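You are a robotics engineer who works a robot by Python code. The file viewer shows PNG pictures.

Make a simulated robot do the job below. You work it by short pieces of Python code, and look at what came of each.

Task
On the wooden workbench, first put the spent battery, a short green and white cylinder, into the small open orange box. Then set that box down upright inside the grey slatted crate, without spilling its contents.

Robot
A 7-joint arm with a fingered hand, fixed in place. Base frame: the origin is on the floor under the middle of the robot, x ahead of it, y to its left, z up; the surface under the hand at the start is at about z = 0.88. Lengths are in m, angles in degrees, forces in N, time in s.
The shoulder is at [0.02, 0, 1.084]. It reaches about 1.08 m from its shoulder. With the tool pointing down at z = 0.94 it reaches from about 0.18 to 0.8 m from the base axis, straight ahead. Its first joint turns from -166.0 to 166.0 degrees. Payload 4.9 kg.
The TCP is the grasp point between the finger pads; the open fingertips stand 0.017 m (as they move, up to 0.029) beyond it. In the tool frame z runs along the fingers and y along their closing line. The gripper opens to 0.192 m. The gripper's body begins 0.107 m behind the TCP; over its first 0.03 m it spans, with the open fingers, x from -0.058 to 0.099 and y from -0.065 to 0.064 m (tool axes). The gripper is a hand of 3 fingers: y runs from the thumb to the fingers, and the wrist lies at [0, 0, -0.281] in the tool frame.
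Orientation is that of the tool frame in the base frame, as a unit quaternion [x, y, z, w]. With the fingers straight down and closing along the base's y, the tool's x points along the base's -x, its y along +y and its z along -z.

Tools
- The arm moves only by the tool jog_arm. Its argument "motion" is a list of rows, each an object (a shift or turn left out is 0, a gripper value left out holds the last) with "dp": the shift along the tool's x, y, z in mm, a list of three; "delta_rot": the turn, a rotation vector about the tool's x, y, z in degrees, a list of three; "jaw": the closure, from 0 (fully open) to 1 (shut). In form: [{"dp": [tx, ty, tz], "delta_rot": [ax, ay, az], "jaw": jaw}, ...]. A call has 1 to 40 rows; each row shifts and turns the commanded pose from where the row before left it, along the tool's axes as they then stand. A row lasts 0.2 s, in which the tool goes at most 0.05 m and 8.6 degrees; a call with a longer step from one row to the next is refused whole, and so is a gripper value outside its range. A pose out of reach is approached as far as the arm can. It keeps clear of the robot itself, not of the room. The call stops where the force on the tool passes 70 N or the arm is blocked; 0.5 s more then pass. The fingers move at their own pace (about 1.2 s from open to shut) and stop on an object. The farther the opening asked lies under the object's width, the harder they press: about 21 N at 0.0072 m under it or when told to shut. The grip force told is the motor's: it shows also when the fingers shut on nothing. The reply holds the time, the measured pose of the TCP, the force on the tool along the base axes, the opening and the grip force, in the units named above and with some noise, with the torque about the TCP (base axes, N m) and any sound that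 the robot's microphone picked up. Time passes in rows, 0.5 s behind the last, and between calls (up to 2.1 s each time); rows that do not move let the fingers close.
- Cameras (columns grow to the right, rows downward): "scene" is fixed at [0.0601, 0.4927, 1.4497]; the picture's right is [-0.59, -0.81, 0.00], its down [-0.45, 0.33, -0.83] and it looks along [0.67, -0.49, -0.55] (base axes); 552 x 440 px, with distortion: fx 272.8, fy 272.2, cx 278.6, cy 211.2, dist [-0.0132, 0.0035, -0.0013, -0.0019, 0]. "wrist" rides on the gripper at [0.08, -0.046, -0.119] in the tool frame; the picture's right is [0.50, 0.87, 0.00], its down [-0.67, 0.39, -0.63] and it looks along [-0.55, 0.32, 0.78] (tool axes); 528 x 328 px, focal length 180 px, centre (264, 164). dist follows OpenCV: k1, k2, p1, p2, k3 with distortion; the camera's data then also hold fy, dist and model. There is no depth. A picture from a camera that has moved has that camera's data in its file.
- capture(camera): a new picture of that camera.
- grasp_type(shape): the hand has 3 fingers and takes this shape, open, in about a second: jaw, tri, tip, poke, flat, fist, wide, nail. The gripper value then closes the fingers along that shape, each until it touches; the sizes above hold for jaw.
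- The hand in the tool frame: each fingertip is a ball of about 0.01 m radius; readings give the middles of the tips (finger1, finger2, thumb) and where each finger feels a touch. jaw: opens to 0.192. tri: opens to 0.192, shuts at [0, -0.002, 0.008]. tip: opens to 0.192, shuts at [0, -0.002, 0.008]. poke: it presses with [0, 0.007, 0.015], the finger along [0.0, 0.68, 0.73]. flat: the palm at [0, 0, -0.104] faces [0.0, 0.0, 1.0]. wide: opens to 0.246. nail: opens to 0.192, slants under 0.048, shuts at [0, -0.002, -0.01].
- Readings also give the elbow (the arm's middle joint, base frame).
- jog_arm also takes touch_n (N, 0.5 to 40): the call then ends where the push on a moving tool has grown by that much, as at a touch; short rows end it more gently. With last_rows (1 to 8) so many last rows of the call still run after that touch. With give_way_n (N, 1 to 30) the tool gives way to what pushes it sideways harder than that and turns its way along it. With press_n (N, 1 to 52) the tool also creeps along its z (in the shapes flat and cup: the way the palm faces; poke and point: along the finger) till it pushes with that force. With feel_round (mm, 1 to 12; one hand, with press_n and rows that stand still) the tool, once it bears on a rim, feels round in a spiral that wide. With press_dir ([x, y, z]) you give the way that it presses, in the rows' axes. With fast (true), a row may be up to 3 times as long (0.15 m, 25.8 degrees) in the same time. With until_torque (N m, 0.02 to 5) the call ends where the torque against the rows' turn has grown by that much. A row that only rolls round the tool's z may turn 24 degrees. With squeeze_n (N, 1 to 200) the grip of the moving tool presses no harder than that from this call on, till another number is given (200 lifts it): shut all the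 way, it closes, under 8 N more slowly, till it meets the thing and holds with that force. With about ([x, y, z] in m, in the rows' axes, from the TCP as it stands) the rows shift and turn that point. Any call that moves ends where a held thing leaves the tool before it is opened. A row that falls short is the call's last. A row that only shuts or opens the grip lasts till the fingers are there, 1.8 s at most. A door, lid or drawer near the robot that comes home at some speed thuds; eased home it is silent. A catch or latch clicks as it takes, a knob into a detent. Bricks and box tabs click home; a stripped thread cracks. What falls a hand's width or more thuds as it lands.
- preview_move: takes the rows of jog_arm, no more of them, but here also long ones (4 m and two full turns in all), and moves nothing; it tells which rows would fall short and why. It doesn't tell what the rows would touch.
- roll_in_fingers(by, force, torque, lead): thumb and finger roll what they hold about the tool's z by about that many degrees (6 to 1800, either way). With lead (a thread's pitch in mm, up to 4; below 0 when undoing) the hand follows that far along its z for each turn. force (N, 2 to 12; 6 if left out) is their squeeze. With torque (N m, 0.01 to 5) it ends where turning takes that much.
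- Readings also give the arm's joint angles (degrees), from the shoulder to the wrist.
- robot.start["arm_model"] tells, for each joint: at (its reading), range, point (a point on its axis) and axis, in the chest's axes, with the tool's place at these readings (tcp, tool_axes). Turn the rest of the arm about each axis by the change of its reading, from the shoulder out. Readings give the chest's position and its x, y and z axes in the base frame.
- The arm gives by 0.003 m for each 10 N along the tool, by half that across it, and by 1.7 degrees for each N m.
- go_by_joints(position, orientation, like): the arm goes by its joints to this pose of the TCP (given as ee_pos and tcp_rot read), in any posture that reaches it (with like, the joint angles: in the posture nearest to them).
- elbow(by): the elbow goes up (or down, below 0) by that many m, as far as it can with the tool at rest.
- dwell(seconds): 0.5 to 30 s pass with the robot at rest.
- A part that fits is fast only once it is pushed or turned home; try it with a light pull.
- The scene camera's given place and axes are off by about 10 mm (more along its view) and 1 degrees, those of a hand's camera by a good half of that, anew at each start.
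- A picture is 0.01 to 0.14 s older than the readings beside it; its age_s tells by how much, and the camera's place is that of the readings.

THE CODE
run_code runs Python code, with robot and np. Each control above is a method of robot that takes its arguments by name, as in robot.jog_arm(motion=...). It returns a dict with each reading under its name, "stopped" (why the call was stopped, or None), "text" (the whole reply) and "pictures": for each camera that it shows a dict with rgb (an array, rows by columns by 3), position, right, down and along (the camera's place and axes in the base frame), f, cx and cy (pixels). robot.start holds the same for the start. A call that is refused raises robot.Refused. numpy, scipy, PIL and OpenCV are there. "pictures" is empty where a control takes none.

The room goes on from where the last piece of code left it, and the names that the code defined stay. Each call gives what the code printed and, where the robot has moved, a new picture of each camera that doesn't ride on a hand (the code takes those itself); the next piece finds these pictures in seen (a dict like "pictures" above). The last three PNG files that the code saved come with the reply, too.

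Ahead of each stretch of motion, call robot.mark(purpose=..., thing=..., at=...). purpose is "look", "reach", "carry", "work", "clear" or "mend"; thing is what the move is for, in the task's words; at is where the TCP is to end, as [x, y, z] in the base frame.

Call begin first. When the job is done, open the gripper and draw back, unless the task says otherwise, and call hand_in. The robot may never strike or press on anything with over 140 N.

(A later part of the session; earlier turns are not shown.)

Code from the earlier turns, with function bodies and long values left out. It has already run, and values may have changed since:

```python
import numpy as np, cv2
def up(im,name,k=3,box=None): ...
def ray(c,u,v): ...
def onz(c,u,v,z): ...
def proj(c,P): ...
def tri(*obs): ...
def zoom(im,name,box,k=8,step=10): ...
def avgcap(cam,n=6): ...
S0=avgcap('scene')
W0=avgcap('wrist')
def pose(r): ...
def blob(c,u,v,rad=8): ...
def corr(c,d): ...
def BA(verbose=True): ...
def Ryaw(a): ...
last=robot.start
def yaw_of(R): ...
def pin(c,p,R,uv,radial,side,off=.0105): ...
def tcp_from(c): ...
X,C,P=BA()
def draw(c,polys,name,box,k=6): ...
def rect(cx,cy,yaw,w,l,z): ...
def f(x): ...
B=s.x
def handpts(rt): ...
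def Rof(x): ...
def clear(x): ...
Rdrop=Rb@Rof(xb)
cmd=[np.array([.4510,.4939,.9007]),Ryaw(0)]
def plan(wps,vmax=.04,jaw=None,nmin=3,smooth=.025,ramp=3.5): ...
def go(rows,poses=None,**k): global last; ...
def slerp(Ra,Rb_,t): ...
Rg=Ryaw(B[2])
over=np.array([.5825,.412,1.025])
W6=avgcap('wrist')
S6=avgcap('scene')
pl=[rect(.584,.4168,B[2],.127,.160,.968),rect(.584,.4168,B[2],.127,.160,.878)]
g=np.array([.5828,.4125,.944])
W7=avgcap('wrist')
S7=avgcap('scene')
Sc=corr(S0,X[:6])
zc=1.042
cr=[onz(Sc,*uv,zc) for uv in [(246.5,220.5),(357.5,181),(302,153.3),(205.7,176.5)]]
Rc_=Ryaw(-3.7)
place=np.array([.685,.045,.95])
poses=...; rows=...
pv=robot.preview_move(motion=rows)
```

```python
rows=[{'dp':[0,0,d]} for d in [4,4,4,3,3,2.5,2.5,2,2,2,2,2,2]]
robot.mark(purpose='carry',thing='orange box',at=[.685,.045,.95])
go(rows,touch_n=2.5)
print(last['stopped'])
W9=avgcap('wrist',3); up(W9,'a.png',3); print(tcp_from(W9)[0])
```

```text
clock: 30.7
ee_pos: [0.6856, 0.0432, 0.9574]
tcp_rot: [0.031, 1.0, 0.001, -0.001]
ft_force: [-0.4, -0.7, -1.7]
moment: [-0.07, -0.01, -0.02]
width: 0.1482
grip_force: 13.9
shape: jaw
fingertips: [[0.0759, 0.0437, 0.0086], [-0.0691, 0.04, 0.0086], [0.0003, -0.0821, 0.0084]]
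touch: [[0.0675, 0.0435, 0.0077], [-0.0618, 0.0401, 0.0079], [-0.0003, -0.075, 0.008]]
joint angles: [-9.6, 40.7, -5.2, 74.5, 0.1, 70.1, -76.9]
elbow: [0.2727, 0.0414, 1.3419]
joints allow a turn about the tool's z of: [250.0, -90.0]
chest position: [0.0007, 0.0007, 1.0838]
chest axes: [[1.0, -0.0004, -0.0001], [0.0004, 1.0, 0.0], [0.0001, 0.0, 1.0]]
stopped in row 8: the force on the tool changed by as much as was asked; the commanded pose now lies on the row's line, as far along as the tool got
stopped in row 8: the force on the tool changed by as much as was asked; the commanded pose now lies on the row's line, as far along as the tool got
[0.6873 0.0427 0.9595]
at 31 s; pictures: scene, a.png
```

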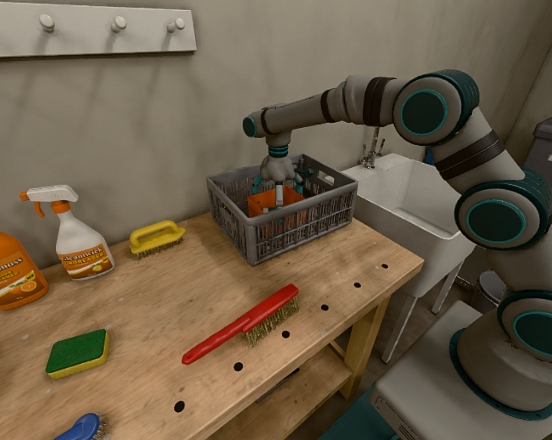

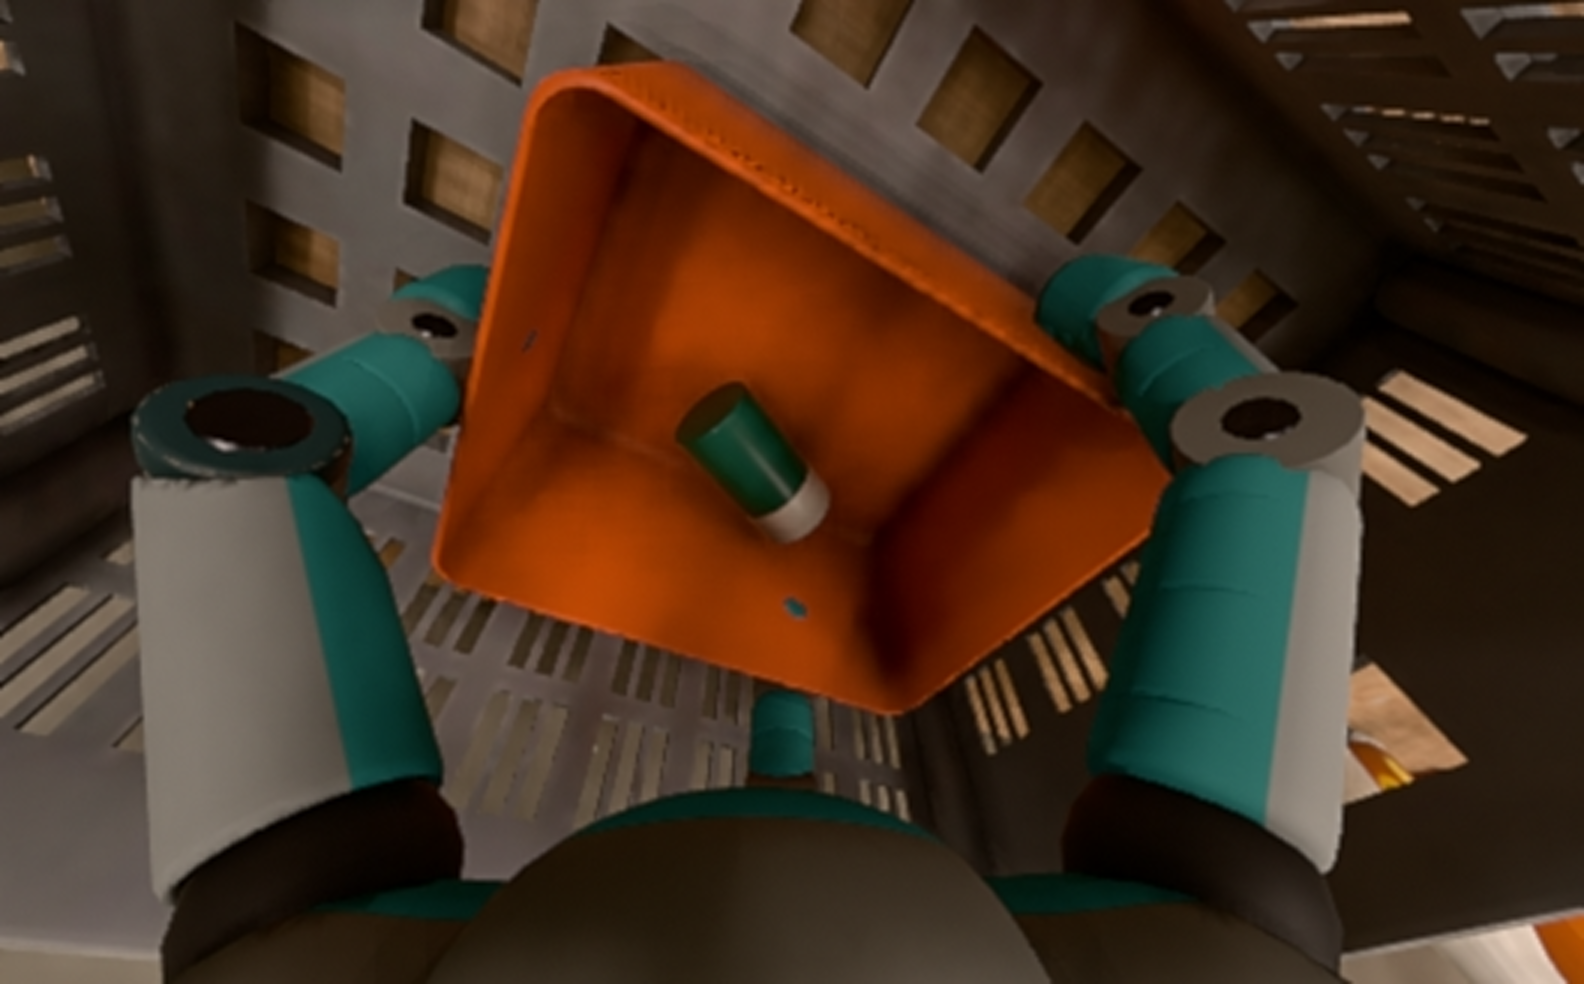

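```python
p=cmd[0].copy(); cmd[:]=[p-[0,0,.001],Rc_]
endp=np.array([.64,.045,1.19])
rows,poses=plan([(np.r_[p[:2],1.12],Rc_),(endp,Rc_)],vmax=.04,smooth=.03)
rows=[{'dp':[0,0,1.0]},{},{'jaw':0.0}]+rows
robot.mark(purpose='clear',thing='orange box',at=[float(v) for v in endp])
go(rows,poses)
W10=avgcap('wrist'); S10=avgcap('scene'); up(W10,'a.png',3); zoom(S10,'b.png',(190,100,380,280),6)
d=np.abs(S10['rgb'].astype(float)-S0['rgb']).max(2); up(np.clip(d*4,0,255).astype(np.uint8),'c.png',2)
```

```text
clock: 34.9
ee_pos: [0.6387, 0.0461, 1.1892]
tcp_rot: [0.031, 1.0, 0.002, -0.001]
ft_force: [0.0, -0.6, 0.7]
moment: [0.02, -0.02, 0.01]
width: 0.1917
grip_force: 0.0
shape: jaw
fingertips: [[0.0926, 0.0531, 0.0077], [-0.0922, 0.0528, 0.0065], [0.0001, -0.1059, 0.0088]]
joint angles: [-10.5, 33.7, -12.5, 62.8, 0.2, 96.0, -75.9]
elbow: [0.2197, 0.0396, 1.3875]
joints allow a turn about the tool's z of: [240.0, -90.0]
chest position: [0.0007, 0.0006, 1.0838]
chest axes: [[1.0, -0.0004, -0.0001], [0.0004, 1.0, 0.0], [0.0001, 0.0, 1.0]]
at 35 s; pictures: scene, a.png, b.png, c.png
```

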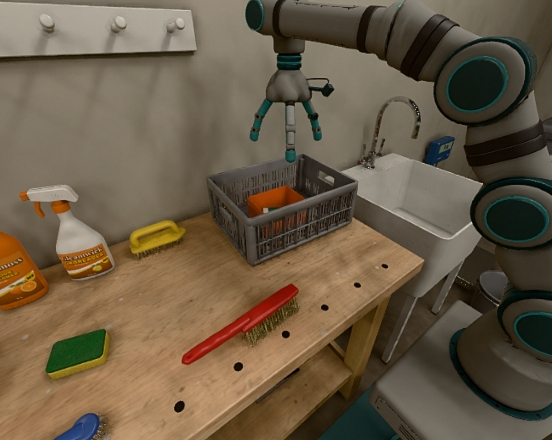

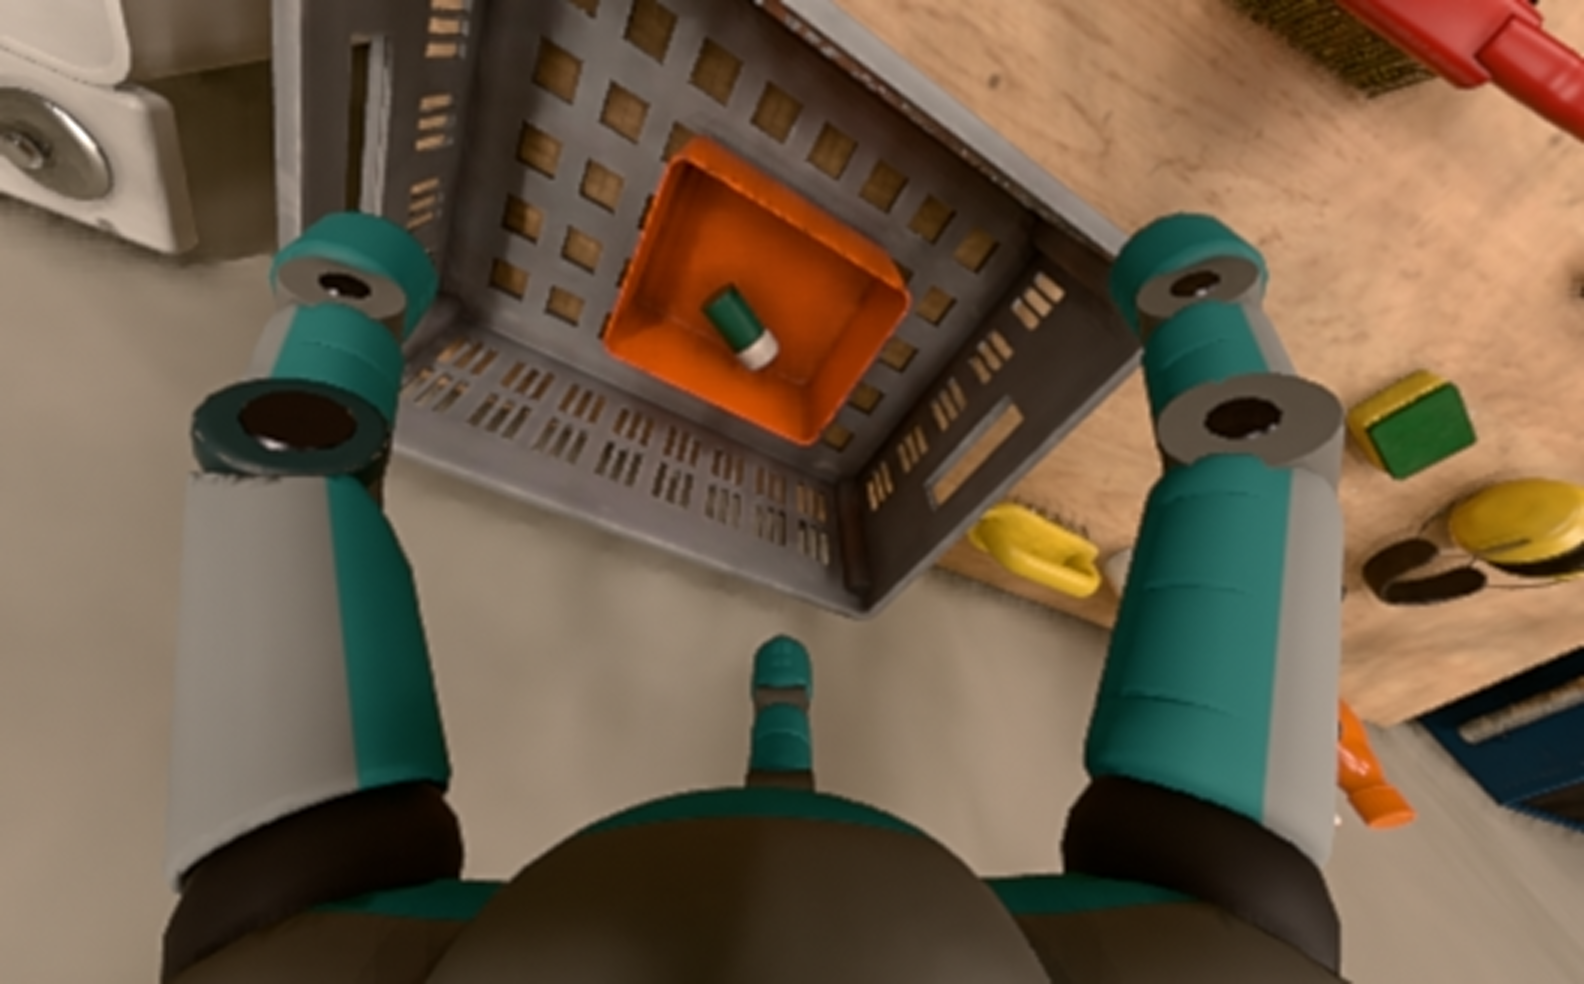

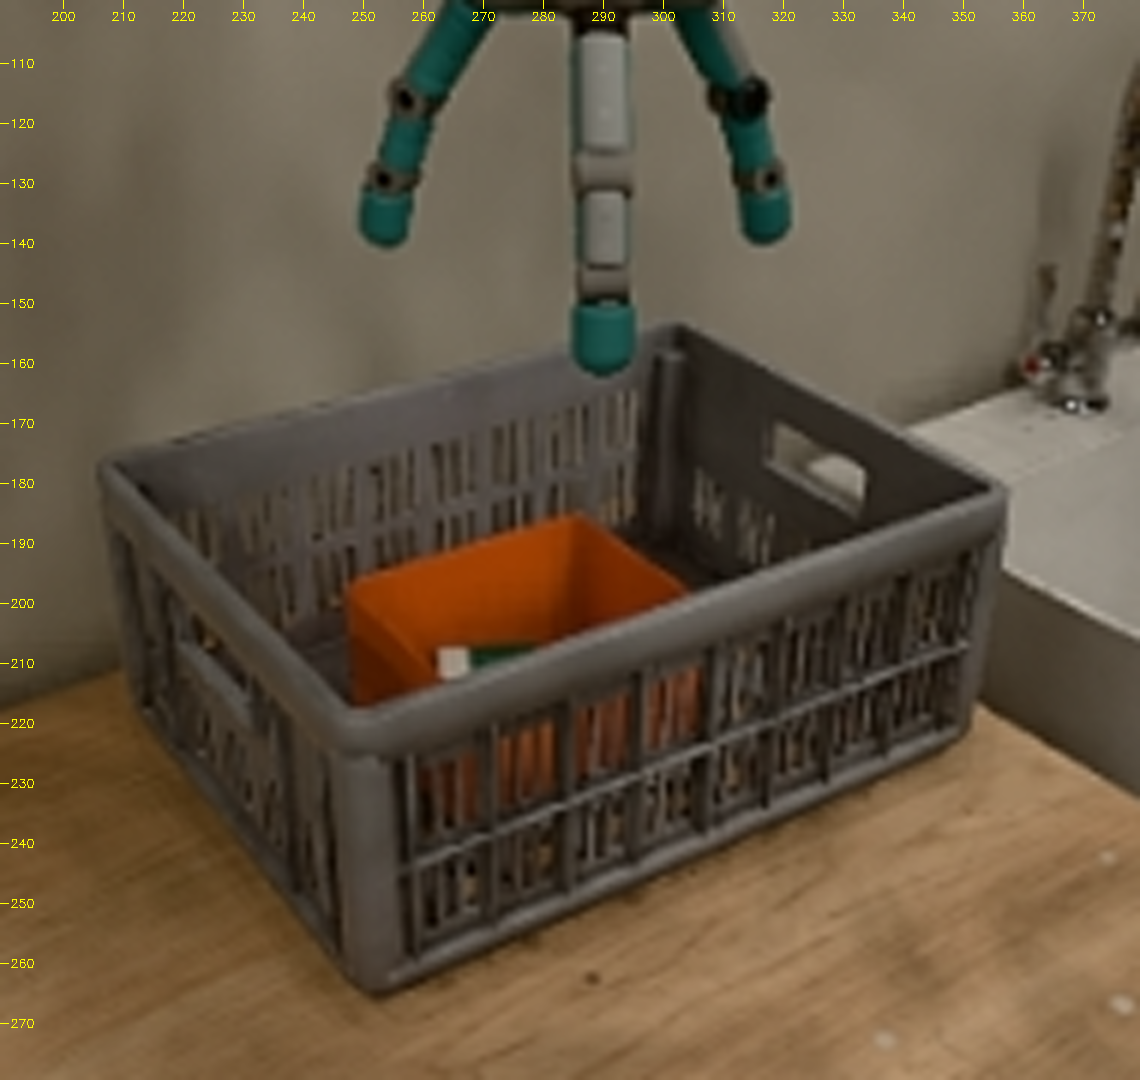

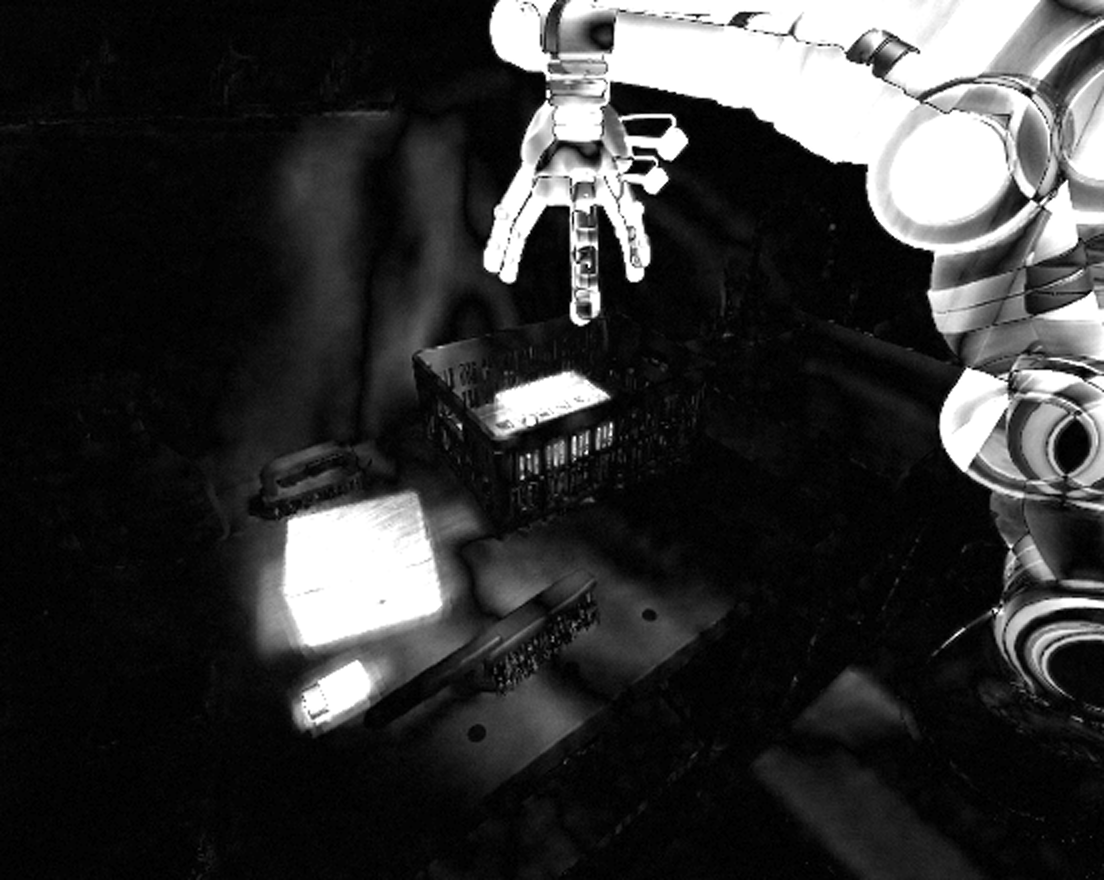

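Request:
hand_in()

```text
Handed in.
```

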